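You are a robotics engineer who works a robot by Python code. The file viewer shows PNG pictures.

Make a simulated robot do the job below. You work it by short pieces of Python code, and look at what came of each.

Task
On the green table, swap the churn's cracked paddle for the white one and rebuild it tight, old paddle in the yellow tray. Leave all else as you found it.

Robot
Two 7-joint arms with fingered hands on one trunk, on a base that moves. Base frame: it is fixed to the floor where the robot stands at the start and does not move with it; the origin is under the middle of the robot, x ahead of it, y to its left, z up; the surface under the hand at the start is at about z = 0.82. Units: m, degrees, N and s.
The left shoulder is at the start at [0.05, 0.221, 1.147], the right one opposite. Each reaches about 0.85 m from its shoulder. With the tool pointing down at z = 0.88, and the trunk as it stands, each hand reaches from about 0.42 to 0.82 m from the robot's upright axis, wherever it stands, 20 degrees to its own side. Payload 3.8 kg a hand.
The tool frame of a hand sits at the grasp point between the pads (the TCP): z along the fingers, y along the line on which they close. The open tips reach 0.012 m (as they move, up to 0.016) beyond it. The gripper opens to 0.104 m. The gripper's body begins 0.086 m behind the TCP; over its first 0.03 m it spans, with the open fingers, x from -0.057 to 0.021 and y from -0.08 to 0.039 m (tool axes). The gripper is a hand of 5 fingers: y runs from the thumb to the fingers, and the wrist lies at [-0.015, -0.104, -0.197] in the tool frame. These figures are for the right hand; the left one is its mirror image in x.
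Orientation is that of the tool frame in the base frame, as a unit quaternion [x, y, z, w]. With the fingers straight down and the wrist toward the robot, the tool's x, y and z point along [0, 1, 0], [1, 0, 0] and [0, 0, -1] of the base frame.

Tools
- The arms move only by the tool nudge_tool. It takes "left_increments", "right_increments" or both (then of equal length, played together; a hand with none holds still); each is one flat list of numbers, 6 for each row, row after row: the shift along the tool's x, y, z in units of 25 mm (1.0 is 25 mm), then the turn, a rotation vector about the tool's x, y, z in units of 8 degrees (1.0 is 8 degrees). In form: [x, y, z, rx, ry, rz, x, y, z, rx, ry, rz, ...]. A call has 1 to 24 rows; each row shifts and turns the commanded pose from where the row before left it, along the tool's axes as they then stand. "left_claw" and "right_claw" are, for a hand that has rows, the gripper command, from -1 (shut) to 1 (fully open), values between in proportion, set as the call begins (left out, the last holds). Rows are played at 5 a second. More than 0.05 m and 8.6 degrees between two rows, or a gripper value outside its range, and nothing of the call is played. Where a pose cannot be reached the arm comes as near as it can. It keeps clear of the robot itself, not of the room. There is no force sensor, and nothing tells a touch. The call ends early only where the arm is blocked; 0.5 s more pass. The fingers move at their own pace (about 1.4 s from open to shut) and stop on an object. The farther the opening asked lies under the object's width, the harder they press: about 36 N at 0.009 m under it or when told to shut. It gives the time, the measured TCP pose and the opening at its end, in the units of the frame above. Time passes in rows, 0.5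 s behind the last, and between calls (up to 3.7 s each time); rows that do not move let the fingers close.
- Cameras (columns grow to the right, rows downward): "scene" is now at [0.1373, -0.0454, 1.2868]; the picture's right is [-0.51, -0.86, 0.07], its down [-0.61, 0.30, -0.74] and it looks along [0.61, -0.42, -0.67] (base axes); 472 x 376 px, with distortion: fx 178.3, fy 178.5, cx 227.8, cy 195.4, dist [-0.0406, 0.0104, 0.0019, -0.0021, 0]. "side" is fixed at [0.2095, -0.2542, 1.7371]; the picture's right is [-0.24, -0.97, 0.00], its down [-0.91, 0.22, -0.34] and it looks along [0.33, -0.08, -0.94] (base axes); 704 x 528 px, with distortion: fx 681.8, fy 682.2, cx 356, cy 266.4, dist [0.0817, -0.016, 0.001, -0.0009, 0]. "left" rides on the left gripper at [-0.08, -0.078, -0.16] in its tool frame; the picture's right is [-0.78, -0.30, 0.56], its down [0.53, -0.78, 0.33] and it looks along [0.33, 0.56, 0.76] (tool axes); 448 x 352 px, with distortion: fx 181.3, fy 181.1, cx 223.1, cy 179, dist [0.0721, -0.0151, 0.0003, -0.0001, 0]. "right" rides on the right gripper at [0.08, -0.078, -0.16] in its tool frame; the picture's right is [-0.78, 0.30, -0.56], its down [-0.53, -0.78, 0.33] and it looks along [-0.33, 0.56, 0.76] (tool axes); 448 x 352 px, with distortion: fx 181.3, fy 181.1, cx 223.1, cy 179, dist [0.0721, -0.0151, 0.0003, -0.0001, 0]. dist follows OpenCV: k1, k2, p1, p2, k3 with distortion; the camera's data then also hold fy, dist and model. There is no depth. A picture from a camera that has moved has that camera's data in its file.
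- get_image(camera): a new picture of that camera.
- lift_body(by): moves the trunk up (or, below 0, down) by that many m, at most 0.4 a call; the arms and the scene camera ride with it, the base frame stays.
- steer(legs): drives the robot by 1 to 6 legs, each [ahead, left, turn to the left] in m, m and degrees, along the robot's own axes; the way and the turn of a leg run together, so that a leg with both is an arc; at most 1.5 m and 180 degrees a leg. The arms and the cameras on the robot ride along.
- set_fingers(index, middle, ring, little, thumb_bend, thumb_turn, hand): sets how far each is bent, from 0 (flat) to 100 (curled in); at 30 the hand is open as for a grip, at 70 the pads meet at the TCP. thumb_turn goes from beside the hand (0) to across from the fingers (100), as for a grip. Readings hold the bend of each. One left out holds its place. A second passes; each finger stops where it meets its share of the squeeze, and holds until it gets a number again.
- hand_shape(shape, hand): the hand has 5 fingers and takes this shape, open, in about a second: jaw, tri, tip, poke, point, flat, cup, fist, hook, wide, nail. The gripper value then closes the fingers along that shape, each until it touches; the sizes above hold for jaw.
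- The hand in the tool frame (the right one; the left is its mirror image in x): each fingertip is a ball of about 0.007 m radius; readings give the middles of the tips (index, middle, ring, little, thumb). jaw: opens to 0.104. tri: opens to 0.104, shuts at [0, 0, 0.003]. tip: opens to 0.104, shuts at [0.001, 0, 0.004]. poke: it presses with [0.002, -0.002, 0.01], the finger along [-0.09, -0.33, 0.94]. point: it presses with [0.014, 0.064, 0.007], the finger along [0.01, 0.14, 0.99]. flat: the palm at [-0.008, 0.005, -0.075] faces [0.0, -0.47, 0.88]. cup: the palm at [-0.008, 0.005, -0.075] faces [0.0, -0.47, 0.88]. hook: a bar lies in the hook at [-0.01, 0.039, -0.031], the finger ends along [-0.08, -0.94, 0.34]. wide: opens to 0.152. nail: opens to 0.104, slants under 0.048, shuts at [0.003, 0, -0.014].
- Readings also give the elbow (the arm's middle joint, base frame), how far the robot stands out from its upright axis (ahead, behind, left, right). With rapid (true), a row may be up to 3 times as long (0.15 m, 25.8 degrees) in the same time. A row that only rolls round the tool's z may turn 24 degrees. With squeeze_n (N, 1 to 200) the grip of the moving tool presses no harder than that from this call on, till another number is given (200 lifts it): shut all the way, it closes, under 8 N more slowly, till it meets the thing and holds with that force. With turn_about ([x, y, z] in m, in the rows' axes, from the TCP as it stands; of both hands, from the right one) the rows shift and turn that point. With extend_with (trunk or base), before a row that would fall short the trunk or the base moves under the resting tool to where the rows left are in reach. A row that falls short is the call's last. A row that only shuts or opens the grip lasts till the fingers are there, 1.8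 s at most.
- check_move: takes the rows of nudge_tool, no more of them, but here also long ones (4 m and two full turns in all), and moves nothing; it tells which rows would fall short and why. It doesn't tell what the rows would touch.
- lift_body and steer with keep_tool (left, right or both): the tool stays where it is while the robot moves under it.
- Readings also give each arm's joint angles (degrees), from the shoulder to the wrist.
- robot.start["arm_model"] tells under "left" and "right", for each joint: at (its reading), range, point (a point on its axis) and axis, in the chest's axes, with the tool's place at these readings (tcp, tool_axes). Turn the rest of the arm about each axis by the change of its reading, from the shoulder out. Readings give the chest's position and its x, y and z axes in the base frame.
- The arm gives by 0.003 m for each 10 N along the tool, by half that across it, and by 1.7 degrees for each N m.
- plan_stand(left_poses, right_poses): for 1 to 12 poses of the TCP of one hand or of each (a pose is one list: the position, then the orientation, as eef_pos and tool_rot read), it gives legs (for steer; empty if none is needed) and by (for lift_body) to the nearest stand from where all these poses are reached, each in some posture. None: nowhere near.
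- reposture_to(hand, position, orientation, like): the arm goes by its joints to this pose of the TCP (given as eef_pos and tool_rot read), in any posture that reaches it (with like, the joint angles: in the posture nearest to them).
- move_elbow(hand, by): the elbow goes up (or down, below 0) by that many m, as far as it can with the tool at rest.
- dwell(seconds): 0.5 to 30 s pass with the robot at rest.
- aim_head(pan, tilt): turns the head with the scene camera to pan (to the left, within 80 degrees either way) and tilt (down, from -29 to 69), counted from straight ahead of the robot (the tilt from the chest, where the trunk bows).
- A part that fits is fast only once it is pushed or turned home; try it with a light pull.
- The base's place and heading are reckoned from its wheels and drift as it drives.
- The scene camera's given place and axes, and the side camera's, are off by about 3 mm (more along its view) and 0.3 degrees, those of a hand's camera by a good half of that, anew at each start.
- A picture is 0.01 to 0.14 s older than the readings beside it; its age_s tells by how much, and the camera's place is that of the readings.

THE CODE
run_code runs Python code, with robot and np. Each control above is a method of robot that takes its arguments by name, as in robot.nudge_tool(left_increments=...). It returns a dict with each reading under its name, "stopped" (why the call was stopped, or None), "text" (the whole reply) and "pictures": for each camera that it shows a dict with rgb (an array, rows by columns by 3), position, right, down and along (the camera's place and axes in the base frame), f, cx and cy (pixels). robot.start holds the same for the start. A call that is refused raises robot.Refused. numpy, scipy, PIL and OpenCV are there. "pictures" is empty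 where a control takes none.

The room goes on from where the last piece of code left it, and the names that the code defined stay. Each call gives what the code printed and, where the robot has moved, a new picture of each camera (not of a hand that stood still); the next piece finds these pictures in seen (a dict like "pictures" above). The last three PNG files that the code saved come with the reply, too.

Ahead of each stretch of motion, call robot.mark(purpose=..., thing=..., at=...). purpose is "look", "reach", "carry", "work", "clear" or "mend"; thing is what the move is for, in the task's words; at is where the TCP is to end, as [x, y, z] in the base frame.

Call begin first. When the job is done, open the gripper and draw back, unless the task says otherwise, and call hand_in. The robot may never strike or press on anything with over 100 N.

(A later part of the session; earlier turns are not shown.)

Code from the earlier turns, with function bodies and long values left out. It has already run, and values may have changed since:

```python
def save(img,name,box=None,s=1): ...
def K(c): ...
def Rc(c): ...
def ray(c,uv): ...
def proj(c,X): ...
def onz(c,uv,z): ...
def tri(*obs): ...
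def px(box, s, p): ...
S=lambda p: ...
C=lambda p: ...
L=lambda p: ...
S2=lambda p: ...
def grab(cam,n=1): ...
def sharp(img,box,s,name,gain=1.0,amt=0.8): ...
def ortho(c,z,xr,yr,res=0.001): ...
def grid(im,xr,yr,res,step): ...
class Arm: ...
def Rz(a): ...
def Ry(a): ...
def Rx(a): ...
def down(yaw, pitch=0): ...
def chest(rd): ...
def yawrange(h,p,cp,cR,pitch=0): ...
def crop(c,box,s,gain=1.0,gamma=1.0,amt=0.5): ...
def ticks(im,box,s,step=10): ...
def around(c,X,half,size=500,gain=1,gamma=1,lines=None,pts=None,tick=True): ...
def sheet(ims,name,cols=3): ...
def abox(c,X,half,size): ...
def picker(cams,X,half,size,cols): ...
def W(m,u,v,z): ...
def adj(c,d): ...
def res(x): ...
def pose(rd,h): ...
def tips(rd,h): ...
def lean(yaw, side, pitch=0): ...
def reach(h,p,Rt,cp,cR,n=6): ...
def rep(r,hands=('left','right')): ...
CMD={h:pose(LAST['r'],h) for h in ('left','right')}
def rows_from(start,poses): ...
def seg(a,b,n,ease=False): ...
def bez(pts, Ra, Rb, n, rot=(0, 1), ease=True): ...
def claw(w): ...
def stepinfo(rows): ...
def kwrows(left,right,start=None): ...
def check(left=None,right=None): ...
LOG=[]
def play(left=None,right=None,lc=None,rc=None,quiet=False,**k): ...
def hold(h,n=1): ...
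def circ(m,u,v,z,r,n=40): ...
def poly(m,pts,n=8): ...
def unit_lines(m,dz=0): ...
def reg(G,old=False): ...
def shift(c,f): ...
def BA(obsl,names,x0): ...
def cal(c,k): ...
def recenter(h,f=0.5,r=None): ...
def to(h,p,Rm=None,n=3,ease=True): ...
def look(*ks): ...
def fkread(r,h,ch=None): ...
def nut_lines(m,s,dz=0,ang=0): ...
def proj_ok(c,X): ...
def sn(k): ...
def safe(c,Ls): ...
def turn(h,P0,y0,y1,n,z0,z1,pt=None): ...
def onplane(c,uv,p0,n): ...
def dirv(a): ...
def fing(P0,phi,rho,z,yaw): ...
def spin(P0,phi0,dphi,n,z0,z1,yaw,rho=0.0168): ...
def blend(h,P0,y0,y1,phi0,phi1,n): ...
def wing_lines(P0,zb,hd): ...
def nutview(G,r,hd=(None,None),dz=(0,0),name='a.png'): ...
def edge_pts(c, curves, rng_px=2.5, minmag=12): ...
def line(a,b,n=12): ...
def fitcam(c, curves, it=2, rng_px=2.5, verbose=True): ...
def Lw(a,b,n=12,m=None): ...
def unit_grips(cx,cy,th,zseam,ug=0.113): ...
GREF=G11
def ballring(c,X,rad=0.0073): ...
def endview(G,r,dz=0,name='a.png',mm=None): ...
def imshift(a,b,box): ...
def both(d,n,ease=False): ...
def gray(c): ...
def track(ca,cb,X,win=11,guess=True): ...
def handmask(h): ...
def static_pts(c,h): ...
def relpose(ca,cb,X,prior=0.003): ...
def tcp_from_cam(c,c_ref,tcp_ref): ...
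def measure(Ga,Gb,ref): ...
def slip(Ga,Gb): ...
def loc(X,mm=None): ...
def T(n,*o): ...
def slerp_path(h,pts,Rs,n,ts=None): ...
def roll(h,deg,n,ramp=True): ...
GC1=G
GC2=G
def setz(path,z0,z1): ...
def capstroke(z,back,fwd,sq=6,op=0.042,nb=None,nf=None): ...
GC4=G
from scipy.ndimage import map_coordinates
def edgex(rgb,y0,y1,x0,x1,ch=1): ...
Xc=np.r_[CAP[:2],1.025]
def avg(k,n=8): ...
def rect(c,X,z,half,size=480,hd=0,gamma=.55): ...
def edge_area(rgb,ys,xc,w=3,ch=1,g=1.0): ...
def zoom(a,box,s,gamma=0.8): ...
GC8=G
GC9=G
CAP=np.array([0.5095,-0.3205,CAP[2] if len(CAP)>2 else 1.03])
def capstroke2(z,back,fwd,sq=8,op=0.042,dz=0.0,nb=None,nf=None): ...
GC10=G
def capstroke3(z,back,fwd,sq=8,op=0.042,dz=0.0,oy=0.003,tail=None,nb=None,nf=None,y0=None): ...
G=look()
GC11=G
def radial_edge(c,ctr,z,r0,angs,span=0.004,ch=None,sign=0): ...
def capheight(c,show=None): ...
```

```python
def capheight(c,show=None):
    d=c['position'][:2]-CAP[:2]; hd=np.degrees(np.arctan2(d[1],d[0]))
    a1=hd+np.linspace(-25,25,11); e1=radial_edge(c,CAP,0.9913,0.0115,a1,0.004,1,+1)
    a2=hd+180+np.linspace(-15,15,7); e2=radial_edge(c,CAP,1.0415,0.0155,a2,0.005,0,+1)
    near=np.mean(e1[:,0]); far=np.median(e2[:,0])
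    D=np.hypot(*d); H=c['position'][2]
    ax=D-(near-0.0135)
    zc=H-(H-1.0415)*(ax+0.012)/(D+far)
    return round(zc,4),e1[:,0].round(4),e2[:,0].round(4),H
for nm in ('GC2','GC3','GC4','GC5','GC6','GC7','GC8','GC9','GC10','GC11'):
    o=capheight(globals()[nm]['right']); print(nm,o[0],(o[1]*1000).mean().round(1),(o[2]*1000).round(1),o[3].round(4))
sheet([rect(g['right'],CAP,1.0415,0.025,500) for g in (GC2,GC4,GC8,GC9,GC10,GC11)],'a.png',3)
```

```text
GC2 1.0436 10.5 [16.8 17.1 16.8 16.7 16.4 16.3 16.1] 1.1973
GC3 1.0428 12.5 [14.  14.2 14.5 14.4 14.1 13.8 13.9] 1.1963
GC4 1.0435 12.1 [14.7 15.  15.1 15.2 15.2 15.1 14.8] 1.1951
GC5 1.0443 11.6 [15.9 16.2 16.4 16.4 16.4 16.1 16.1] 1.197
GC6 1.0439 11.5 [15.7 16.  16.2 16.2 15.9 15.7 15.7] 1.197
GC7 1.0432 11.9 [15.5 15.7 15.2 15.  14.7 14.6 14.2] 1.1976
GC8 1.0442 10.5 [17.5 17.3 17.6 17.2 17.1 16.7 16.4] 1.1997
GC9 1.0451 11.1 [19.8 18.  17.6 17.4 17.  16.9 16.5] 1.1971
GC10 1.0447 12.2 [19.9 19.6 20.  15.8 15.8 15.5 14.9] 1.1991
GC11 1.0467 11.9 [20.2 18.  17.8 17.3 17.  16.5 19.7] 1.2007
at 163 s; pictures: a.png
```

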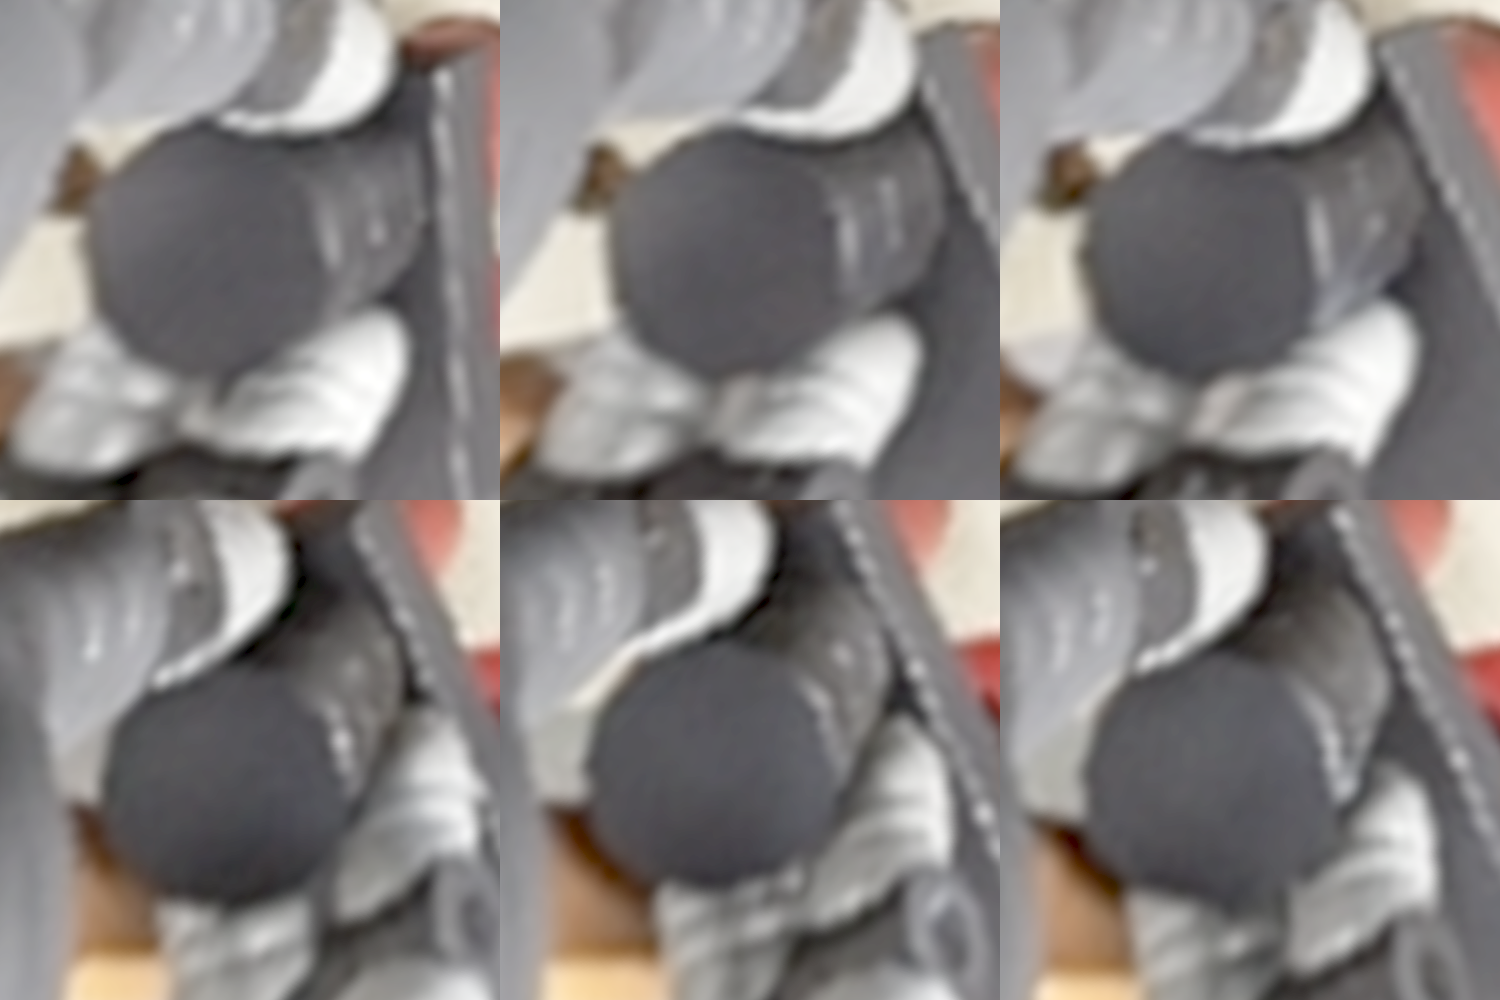

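```python
robot.mark(purpose='carry',thing='cap',at=[0.506,-0.32,1.046])
p0=CMD['right'][0]
r=play(None,to('right',p0+[-0.0008,0.0005,0.004],None,2,False)); print(r['right_fingertips'])
G=look(); GC12=G
sheet([crop(GC11['right'],(175,180,255,260),9,1,0.6),crop(G['right'],(175,180,255,260),9,1,0.6)],'a.png',2)
```

```text
t 163.5 stopped None
  right cmd [ 0.5065 -0.3199  1.046 ] err mm [-1.3 -0.2 -2.6] deg [0.3 0.4 0.6] open 0.0139 q [109, 22, -120, 57, 122, -115, -169] tips [0.0083, 0.0096, 0.0041] [-0.0003, -0.0227, 0.0028]
[[0.0083, 0.0096, 0.0041], [-0.0091, 0.0101, 0.004], [-0.0252, -0.0046, -0.065], [-0.0376, -0.0049, -0.0715], [-0.0003, -0.0227, 0.0028]]
at 164 s; pictures: scene, side, a.png
```

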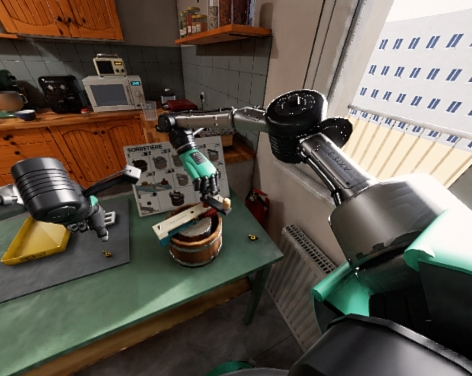

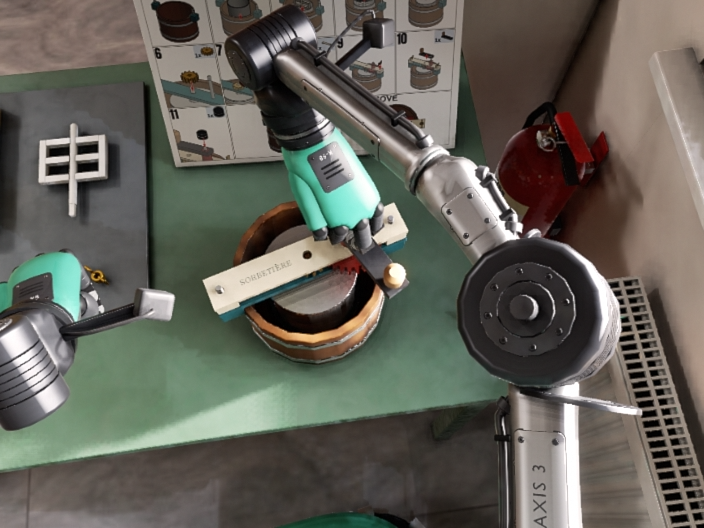

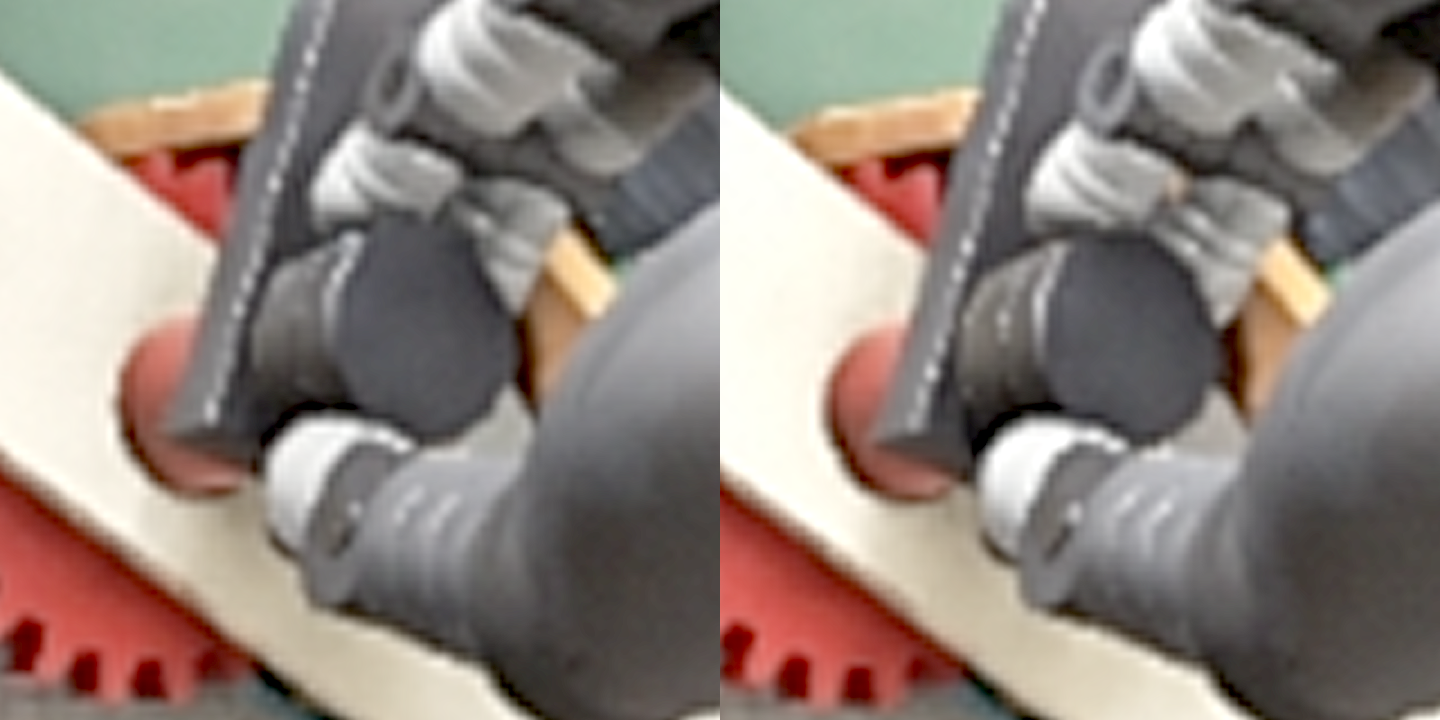

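```python
CAP[:2]=[0.5108,-0.3175]
robot.mark(purpose='work',thing='cap',at=[0.5108,-0.3175,1.044])
r=capstroke3(1.0385,-298,298,dz=0.001,oy=0.0,tail=[0.002,0.0045])
G=look(); GC13=G
sheet([crop(GC12['right'],(175,180,255,260),9,1,0.6),crop(G['right'],(175,180,255,260),9,1,0.6)],'a.png',2)
```

```text
back err [-0.8 -1.8  1.3] grip [-0.8 -1.9  0.8] [0.0092, 0.0162, 0.0047] [-0.0093, 0.0151, 0.0039] [0.0007, -0.0187, 0.0039] 169.5
t 174.1 stopped None
  right cmd [ 0.5108 -0.3175  1.044 ] err mm [-0.3 -2.1 -0.3] deg [0.  0.3 0.4] open 0.0183 q [109, 21, -120, 55, 123, -116, -170] tips [0.0092, 0.0162, 0.0047] [0.0007, -0.0187, 0.0039]
[[0.0092, 0.0162, 0.0047], [-0.0092, 0.0149, 0.0021], [-0.0241, -0.0043, -0.0652], [-0.0374, -0.0064, -0.0711], [0.0007, -0.0187, 0.0039]]
at 174 s; pictures: scene, right, side, a.png
```

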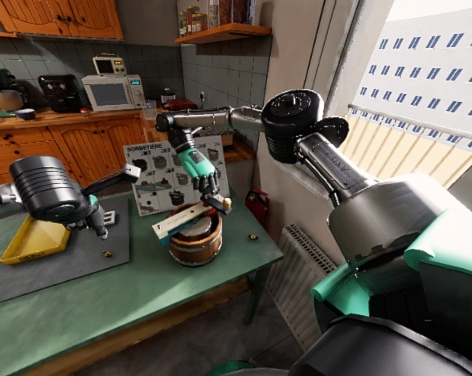

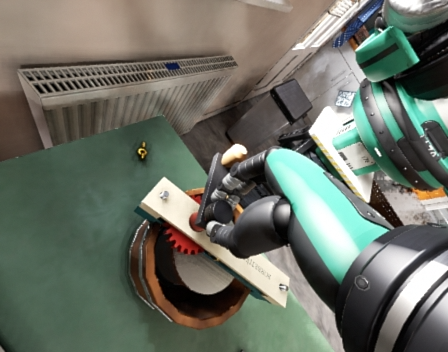

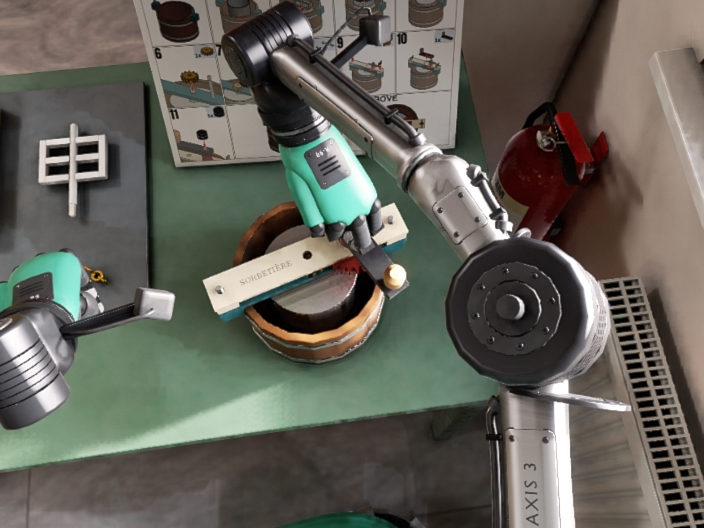

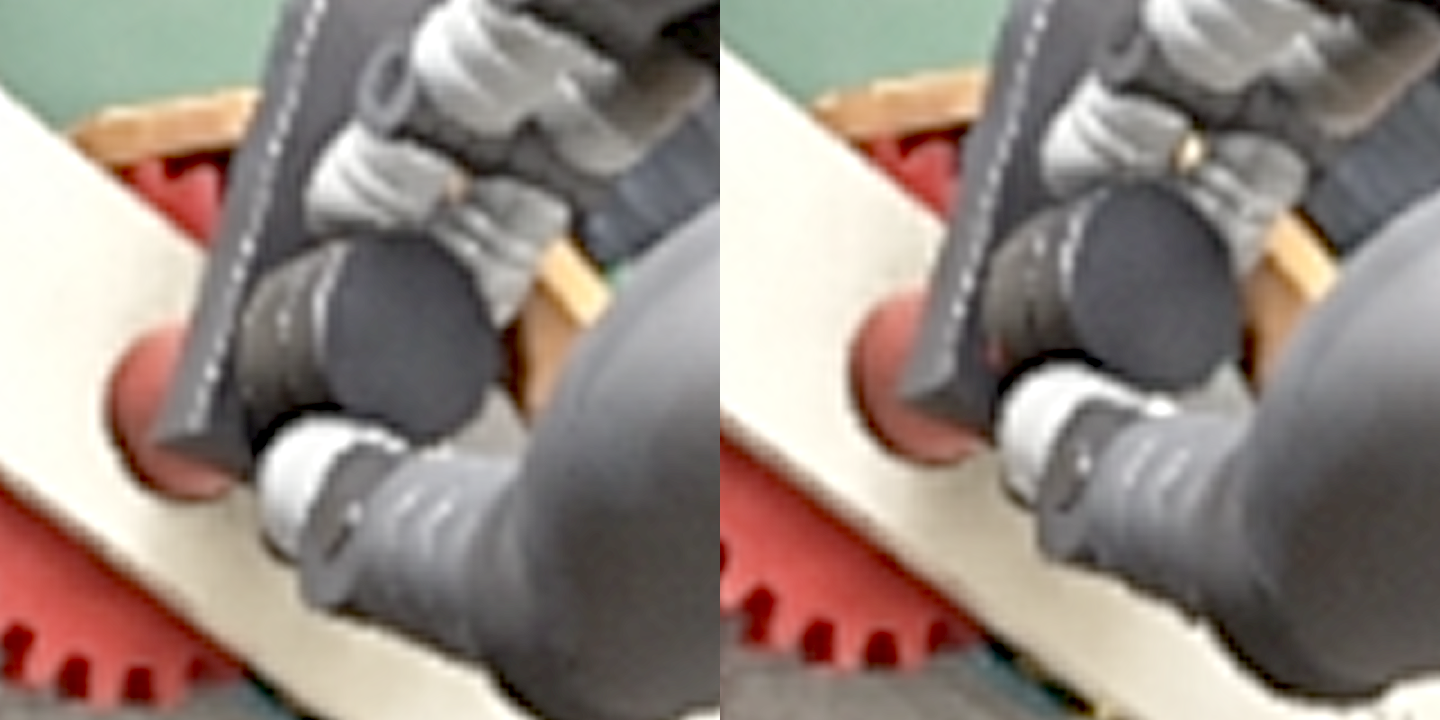

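```python
robot.mark(purpose='reach',thing='cap',at=[0.5108,-0.3175,1.039])
P=np.r_[CAP[:2],1.040]
rows=[(CMD['right'][0],Rm) for _,Rm in roll('right',-120,8)]
rows=[(p+(P-p)*min(1,max(0,(i-1)/4)),Rm) for i,(p,Rm) in enumerate(rows)]
r=play(None,rows,rc=claw(0.046))
G=look(); GC14=G
Xk=np.r_[CAP[:2],1.033]
sheet([around(GREF['side'],Xk,0.035,520,gamma=.6),around(GC1['side'],Xk,0.035,520,gamma=.6),around(G['side'],Xk,0.035,520,gamma=.6),around(GREF['scene'],Xk,0.05,520,gamma=.6),around(G['scene'],Xk,0.05,520,gamma=.6),around(G['right'],Xk,0.035,520,gamma=.6)],'a.png',3)
```

```text
t 176.1 stopped None
  right cmd [ 0.5108 -0.3175  1.04  ] err mm [-1.4 -2.3  2.8] deg [0.1 0.2 0.2] open 0.0465 q [115, 57, -117, 88, 134, -60, -62] tips [0.0096, 0.0299, 0.0043] [0.0001, -0.0312, 0.0033]
at 176 s; pictures: scene, right, side, a.png
```

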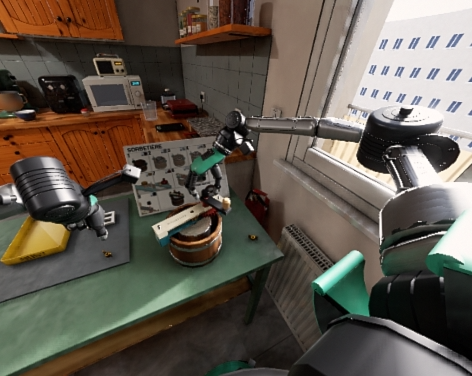

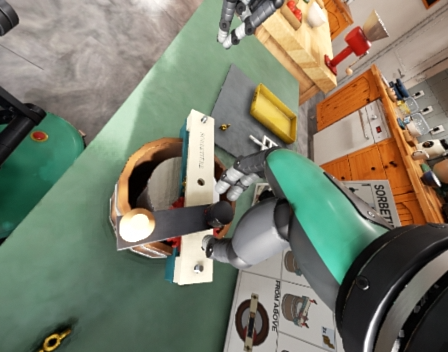

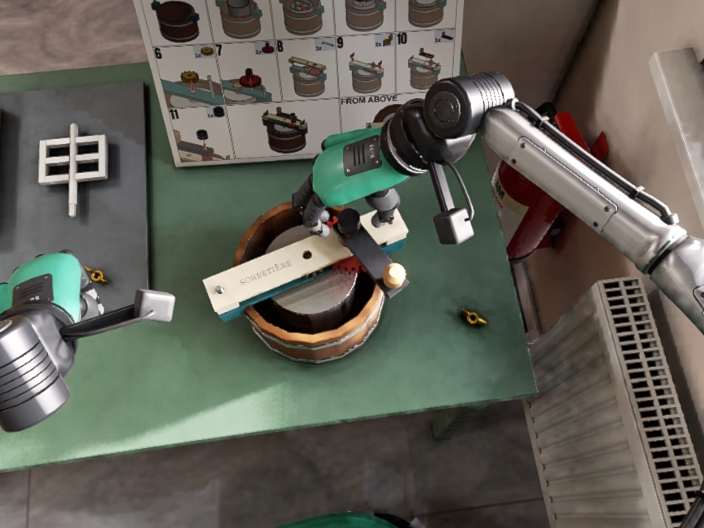

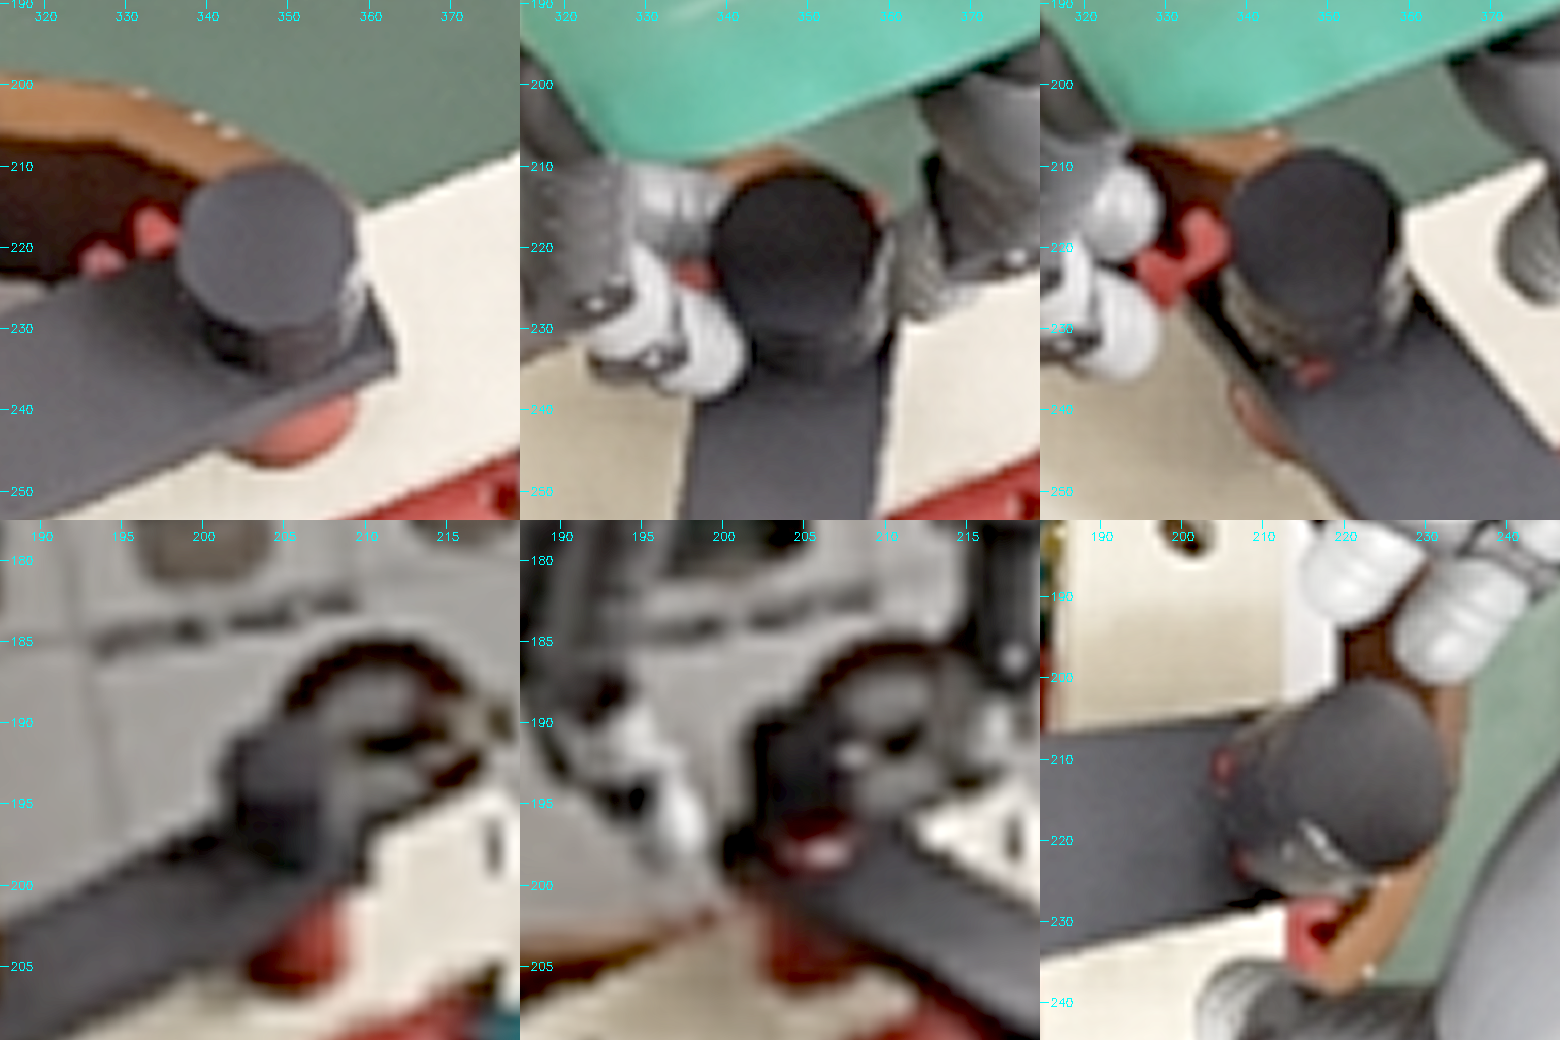

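```python
P=np.array([0.5113,-0.3168,1.0385])
r=play(None,[(P,down(78))]*4,rc=-1,squeeze_n=10); print(r['right_fingertips'])
GC15=look('right','side')
robot.mark(purpose='carry',thing='cap',at=[0.511,-0.317,1.044])
r=play(None,to('right',P+[0,0,0.005],None,2,False)); print(r['right_fingertips'])
G=look(); GC16=G
sheet([around(GC14['side'],Xk,0.035,520,gamma=.6),around(GC15['side'],Xk,0.035,520,gamma=.6),around(G['side'],Xk,0.035,520,gamma=.6),around(G['scene'],Xk,0.05,520,gamma=.6),around(GC15['right'],Xk,0.035,520,gamma=.6),around(G['right'],Xk,0.035,520,gamma=.6)],'a.png',3)
```

```text
t 177.3 stopped None
  right cmd [ 0.5113 -0.3168  1.0385] err mm [-1.  -1.7  1.8] deg [0.1 0.2 0.5] open 0.0206 q [114, 57, -117, 88, 134, -60, -62] tips [0.0091, 0.0163, 0.0038] [-0.0005, -0.0201, 0.0034]
[[0.0091, 0.0163, 0.0038], [-0.0095, 0.0167, 0.0042], [-0.0259, -0.0062, -0.0556], [-0.0366, -0.0084, -0.0624], [-0.0005, -0.0201, 0.0034]]
t 178.2 stopped None
  right cmd [ 0.5113 -0.3168  1.0435] err mm [-0.2 -2.9  0.1] deg [0.  0.3 0.5] open 0.0187 q [114, 57, -117, 88, 134, -61, -62] tips [0.0091, 0.0163, 0.0038] [-0.0005, -0.0179, 0.0031]
[[0.0091, 0.0163, 0.0038], [-0.0089, 0.0156, 0.005], [-0.0249, -0.0067, -0.0605], [-0.0359, -0.0078, -0.0661], [-0.0005, -0.0179, 0.0031]]
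at 178 s; pictures: scene, right, side, a.png
```

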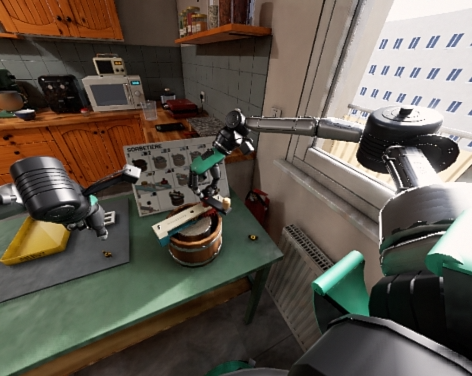

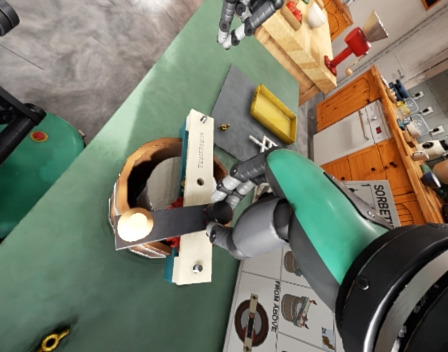

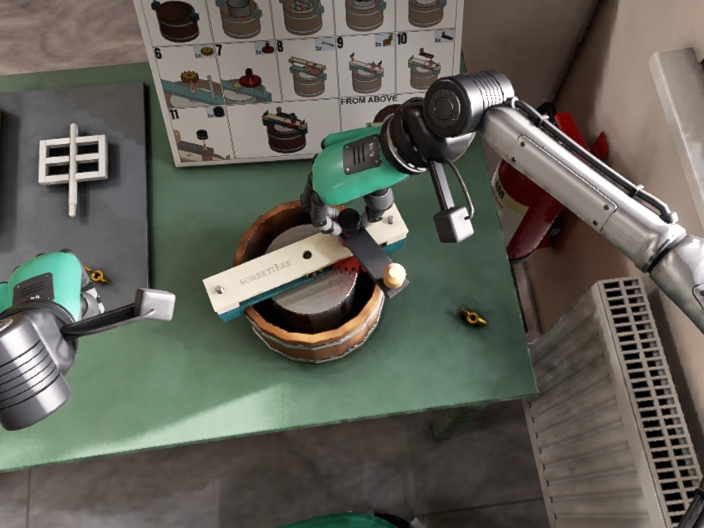

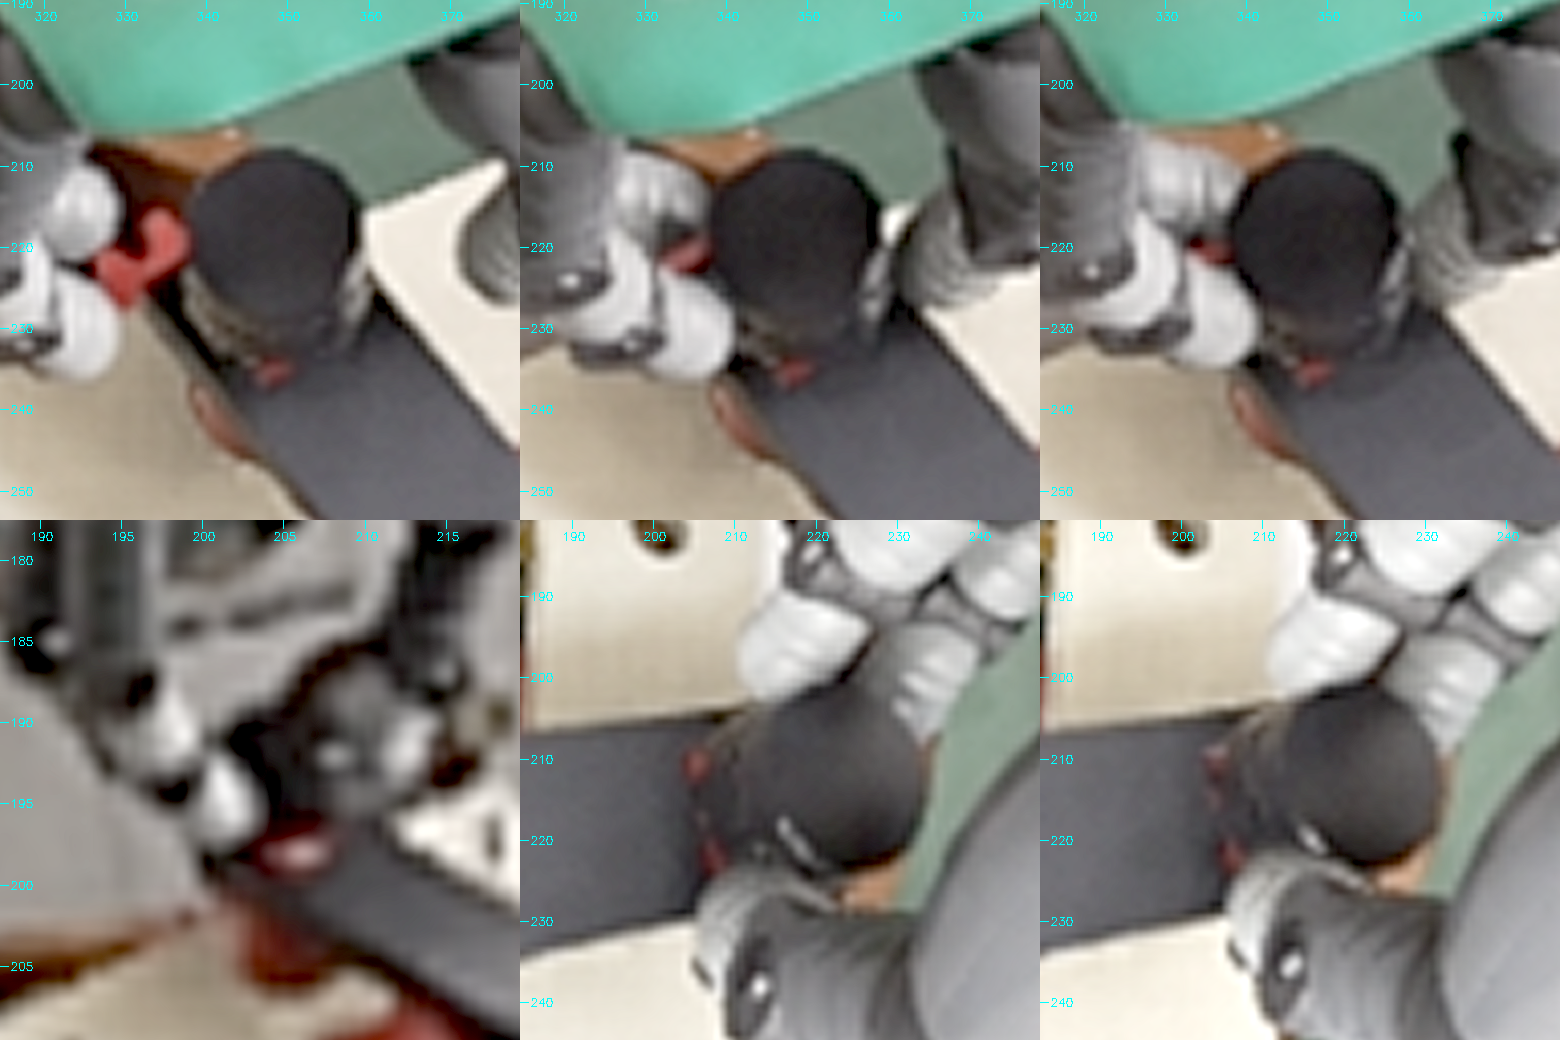

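```python
r=play(None,hold('right',3),rc=-1,squeeze_n=10); print(r['right_fingertips'])
GC15=look('right','side')
P=CMD['right'][0]
r=play(None,to('right',P+[0,0,0.005],None,2,False)); print(r['right_fingertips'])
G=look(); GC16=G
sheet([around(GC14['side'],Xk,0.035,520,gamma=.6),around(GC15['side'],Xk,0.035,520,gamma=.6),around(G['side'],Xk,0.035,520,gamma=.6),around(G['scene'],Xk,0.05,520,gamma=.6),around(GC15['right'],Xk,0.035,520,gamma=.6),around(G['right'],Xk,0.035,520,gamma=.6)],'a.png',3)
```

```text
t 178.9 stopped None
  right cmd [ 0.5113 -0.3168  1.0435] err mm [-0.1 -2.9  0.1] deg [0.1 0.2 0.5] open 0.0186 q [114, 57, -117, 88, 134, -60, -62] tips [0.0091, 0.0163, 0.0038] [-0.0005, -0.0179, 0.0031]
[[0.0091, 0.0163, 0.0038], [-0.0089, 0.0156, 0.005], [-0.0248, -0.0043, -0.0642], [-0.0364, -0.0063, -0.0704], [-0.0005, -0.0179, 0.0031]]
t 179.6 stopped None
  right cmd [ 0.5113 -0.3168  1.0485] err mm [-0.5 -2.9 -1.2] deg [0.1 0.2 0.5] open 0.0185 q [115, 57, -117, 88, 134, -61, -62] tips [0.0081, 0.0153, 0.0027] [-0.0005, -0.0179, 0.0031]
[[0.0081, 0.0153, 0.0027], [-0.0089, 0.0156, 0.005], [-0.0248, -0.0043, -0.0642], [-0.0364, -0.0063, -0.0704], [-0.0005, -0.0179, 0.0031]]
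at 180 s; pictures: scene, right, side, a.png
```

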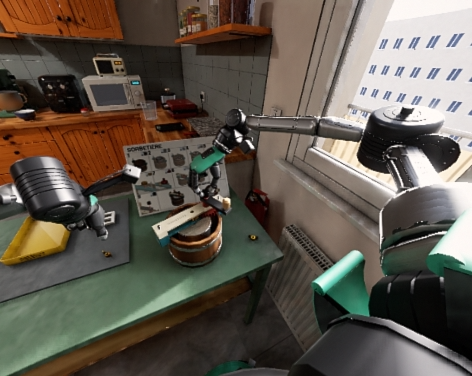

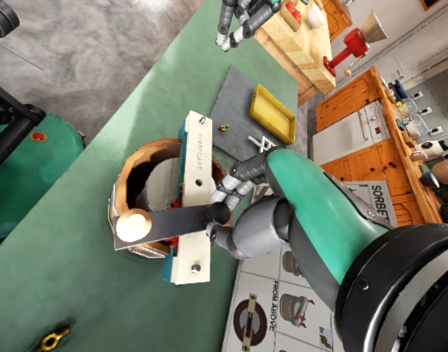

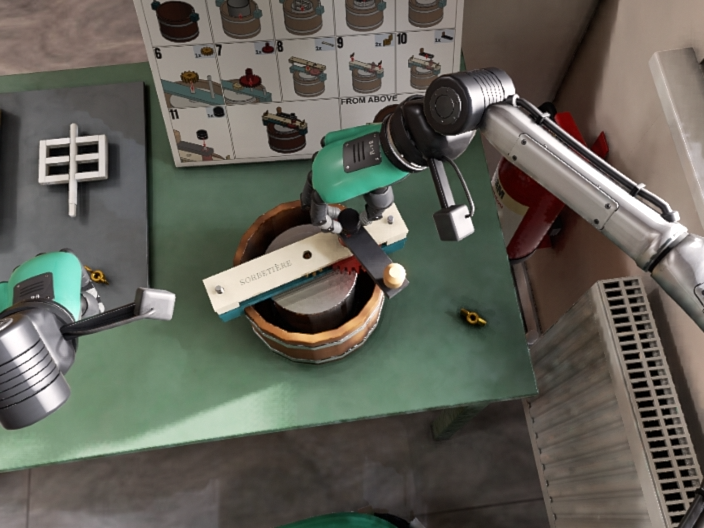

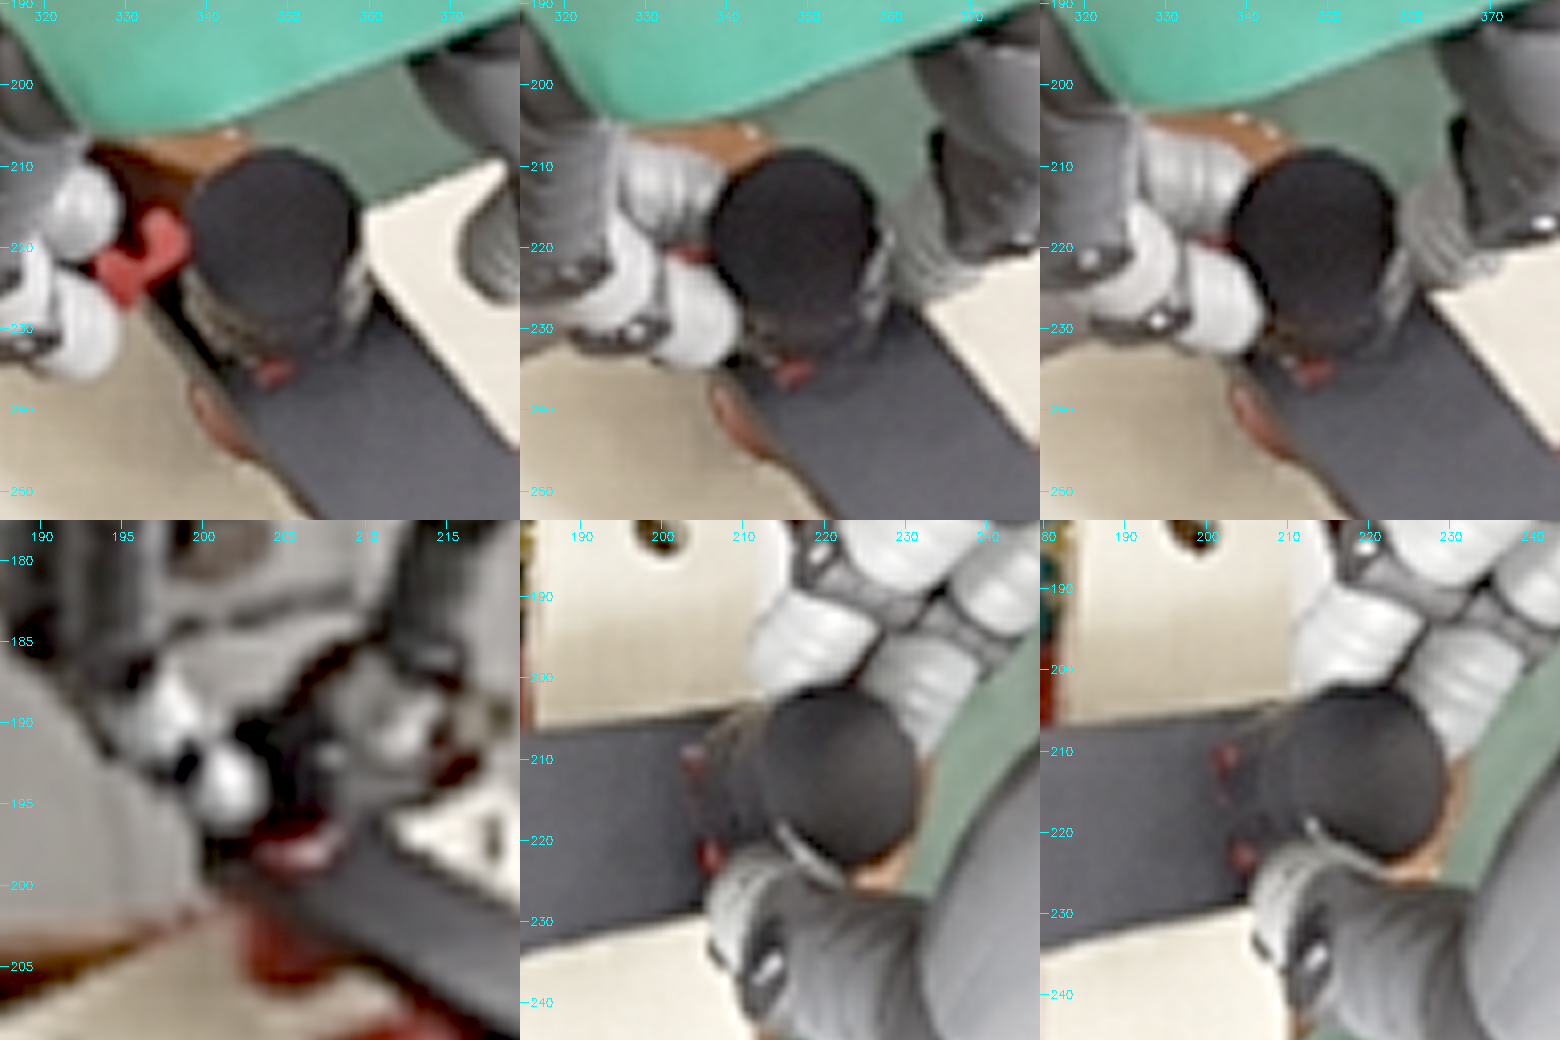

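```python
robot.mark(purpose='work',thing='cap',at=[0.5108,-0.3175,1.044])
P=np.array([0.5112,-0.3168,1.0375])
p0=CMD['right'][0]
rows=[(p0+(P-p0)*min(1,max(0,(i-1)/6)),Rm) for i,(p,Rm) in enumerate(roll('right',-178,10))]
r=play(None,rows,rc=claw(0.040))
r=play(None,hold('right',1),rc=-1,squeeze_n=12); print(r['right_fingertips'])
r=play(None,hold('right',2)); print(r['right_fingertips'])
G=look('right','side','scene')
sheet([around(G['right'],Xk,0.035,520,gamma=.6),around(G['scene'],Xk,0.05,520,gamma=.6)],'a.png',3)
```

```text
t 182.1 stopped None
  right cmd [ 0.5112 -0.3168  1.0375] err mm [-2.  -1.2  2.8] deg [-0.1  0.1  0. ] open 0.0397 q [114, 30, -116, 85, 90, -108, 149] tips [0.0086, 0.027, 0.004] [-0.0001, -0.0282, 0.0031]
t 183.8 stopped None
  right cmd [ 0.5112 -0.3168  1.0375] err mm [-1.3 -1.7  2.1] deg [-0.1  0.2  0.4] open 0.0183 q [114, 30, -116, 85, 90, -108, 148] tips [0.0094, 0.0178, 0.0045] [0.0005, -0.0172, 0.0028]
[[0.0094, 0.0178, 0.0045], [-0.0092, 0.0151, 0.0037], [-0.0243, -0.0064, -0.06], [-0.0356, -0.0069, -0.0659], [0.0005, -0.0172, 0.0028]]
t 184.5 stopped None
  right cmd [ 0.5112 -0.3168  1.0375] err mm [-1.2 -1.7  2.1] deg [-0.1  0.2  0.4] open 0.0183 q [114, 30, -116, 85, 90, -108, 148] tips [0.0094, 0.0178, 0.0045] [0.0005, -0.0172, 0.0028]
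[[0.0094, 0.0178, 0.0045], [-0.0092, 0.0151, 0.0037], [-0.0253, -0.0064, -0.0639], [-0.0363, -0.0064, -0.0691], [0.0005, -0.0172, 0.0028]]
at 185 s; pictures: scene, right, side, a.png
```

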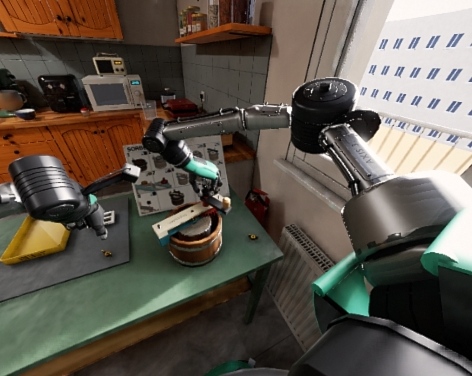

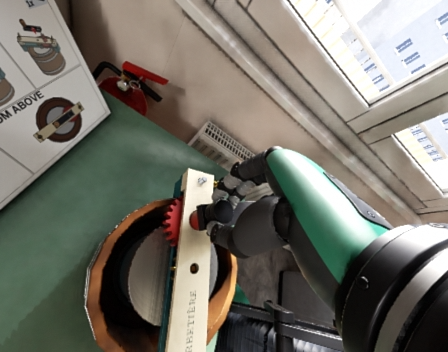

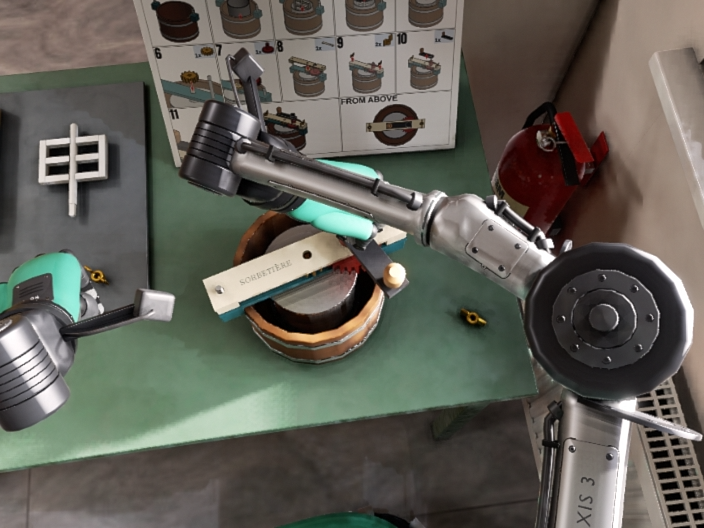

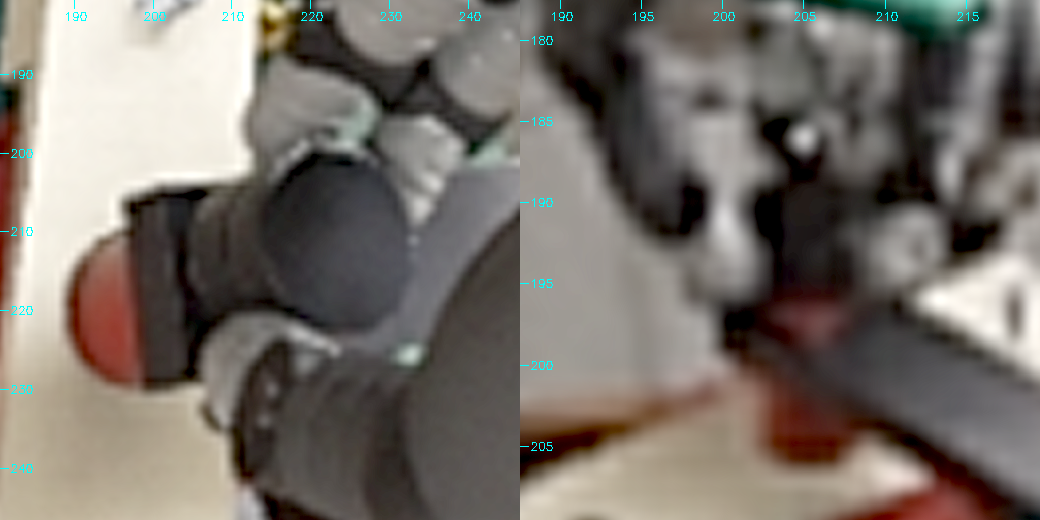

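```python
r=play(None,hold('right',1),rc=-1,squeeze_n=18); print(r['text'])
```

```text
t 185.6 stopped None
  right cmd [ 0.5112 -0.3168  1.0375] err mm [-1.3 -1.7  1.8] deg [-0.1  0.2  0.2] open 0.0194 q [113, 30, -116, 85, 90, -108, 148] tips [0.0083, 0.0173, 0.0036] [0.0005, -0.0172, 0.0028]
time_s: 185.6
left_eef_pos: [0.4698, -0.0375, 1.0501]
left_tool_rot: [0.643, 0.766, -0.001, 0.001]
left_opening: 0.0003
left_shape: tip
left_bend: [70.0, 100.0, 100.0, 100.0, 70.0, 100.0]
left_fingertips: [[-0.0015, 0.0041, 0.0042], [0.0088, -0.0033, -0.0595], [0.0248, -0.0037, -0.0648], [0.0374, -0.0051, -0.0699], [0.0019, -0.0055, 0.003]]
left_joint angles: [93.6, 37.0, -86.9, 117.4, 54.4, -92.4, 88.6]
left_elbow: [0.2806, 0.2763, 1.2316]
right_eef_pos: [0.5099, -0.3185, 1.0393]
right_tool_rot: [0.996, -0.085, -0.002, 0.001]
right_opening: 0.0194
right_shape: tri
right_bend: [63.0, 64.0, 100.0, 100.0, 63.0, 100.0]
right_fingertips: [[0.0083, 0.0173, 0.0036], [-0.0092, 0.0151, 0.0037], [-0.0245, -0.0042, -0.0667], [-0.0363, -0.0062, -0.0703], [0.0005, -0.0172, 0.0028]]
right_joint angles: [113.4, 29.5, -116.5, 85.3, 90.4, -108.0, 148.5]
right_elbow: [0.2864, -0.4366, 1.3102]
right joints allow a turn about the tool's z of: [40.0, -300.0]
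trunk travel left (down, up): [-0.305, 0.151]
robot x, y, heading: [-0.0005, -0.0966, 0.1]
stands out: [0.569, 0.316, 0.429, 0.42]
chest position: [-0.0137, -0.0964, 1.2341]
chest axes: [[0.998, 0.0015, -0.063], [-0.0015, 1.0, 0.0], [0.063, 0.0001, 0.998]]
head pan, tilt: [-30.8, 35.3]
at 186 s; pictures: scene, side
```

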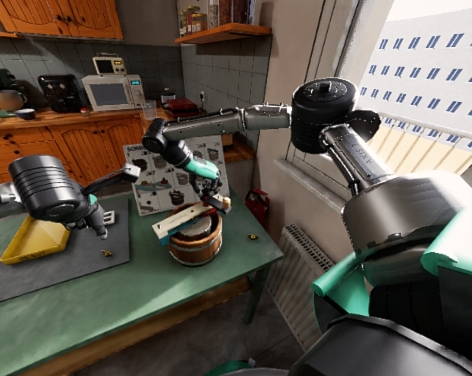

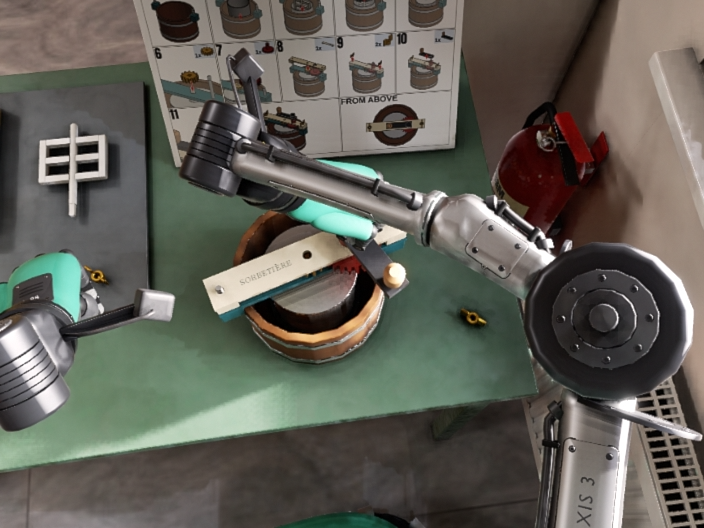

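```python
rows=roll('right',178,12); n=len(rows)
rows=[(p+np.array([-0.0002,0.0005,0.005])*(i+1)/n,Rm) for i,(p,Rm) in enumerate(rows)]
rows+=[(rows[-1][0]+[0,0,0.0025],rows[-1][1])]
r=play(None,rows,squeeze_n=12); print(r['right_fingertips'],r['right_bend'])
G=look(); GC17=G
sheet([around(GC14['side'],Xk,0.035,520,gamma=.6),around(G['side'],Xk,0.035,520,gamma=.6),around(G['scene'],Xk,0.05,520,gamma=.6),around(GC16['right'],Xk,0.035,520,gamma=.6),around(G['right'],Xk,0.035,520,gamma=.6)],'a.png',3)
```

```text
t 188.7 stopped None
  right cmd [ 0.511  -0.3163  1.045 ] err mm [-1.9 -2.3  2.8] deg [0.  0.2 0.2] open 0.0182 q [107, 59, -107, 88, 128, -63, -59] tips [0.008, 0.0171, 0.0031] [-0.001, -0.0172, 0.0028]
[[0.008, 0.0171, 0.0031], [-0.0082, 0.0157, 0.0041], [-0.0245, -0.0042, -0.0667], [-0.0363, -0.0062, -0.0703], [-0.001, -0.0172, 0.0028]] [63.0, 64.0, 100.0, 100.0, 63.0, 100.0]
at 189 s; pictures: scene, right, side, a.png
```

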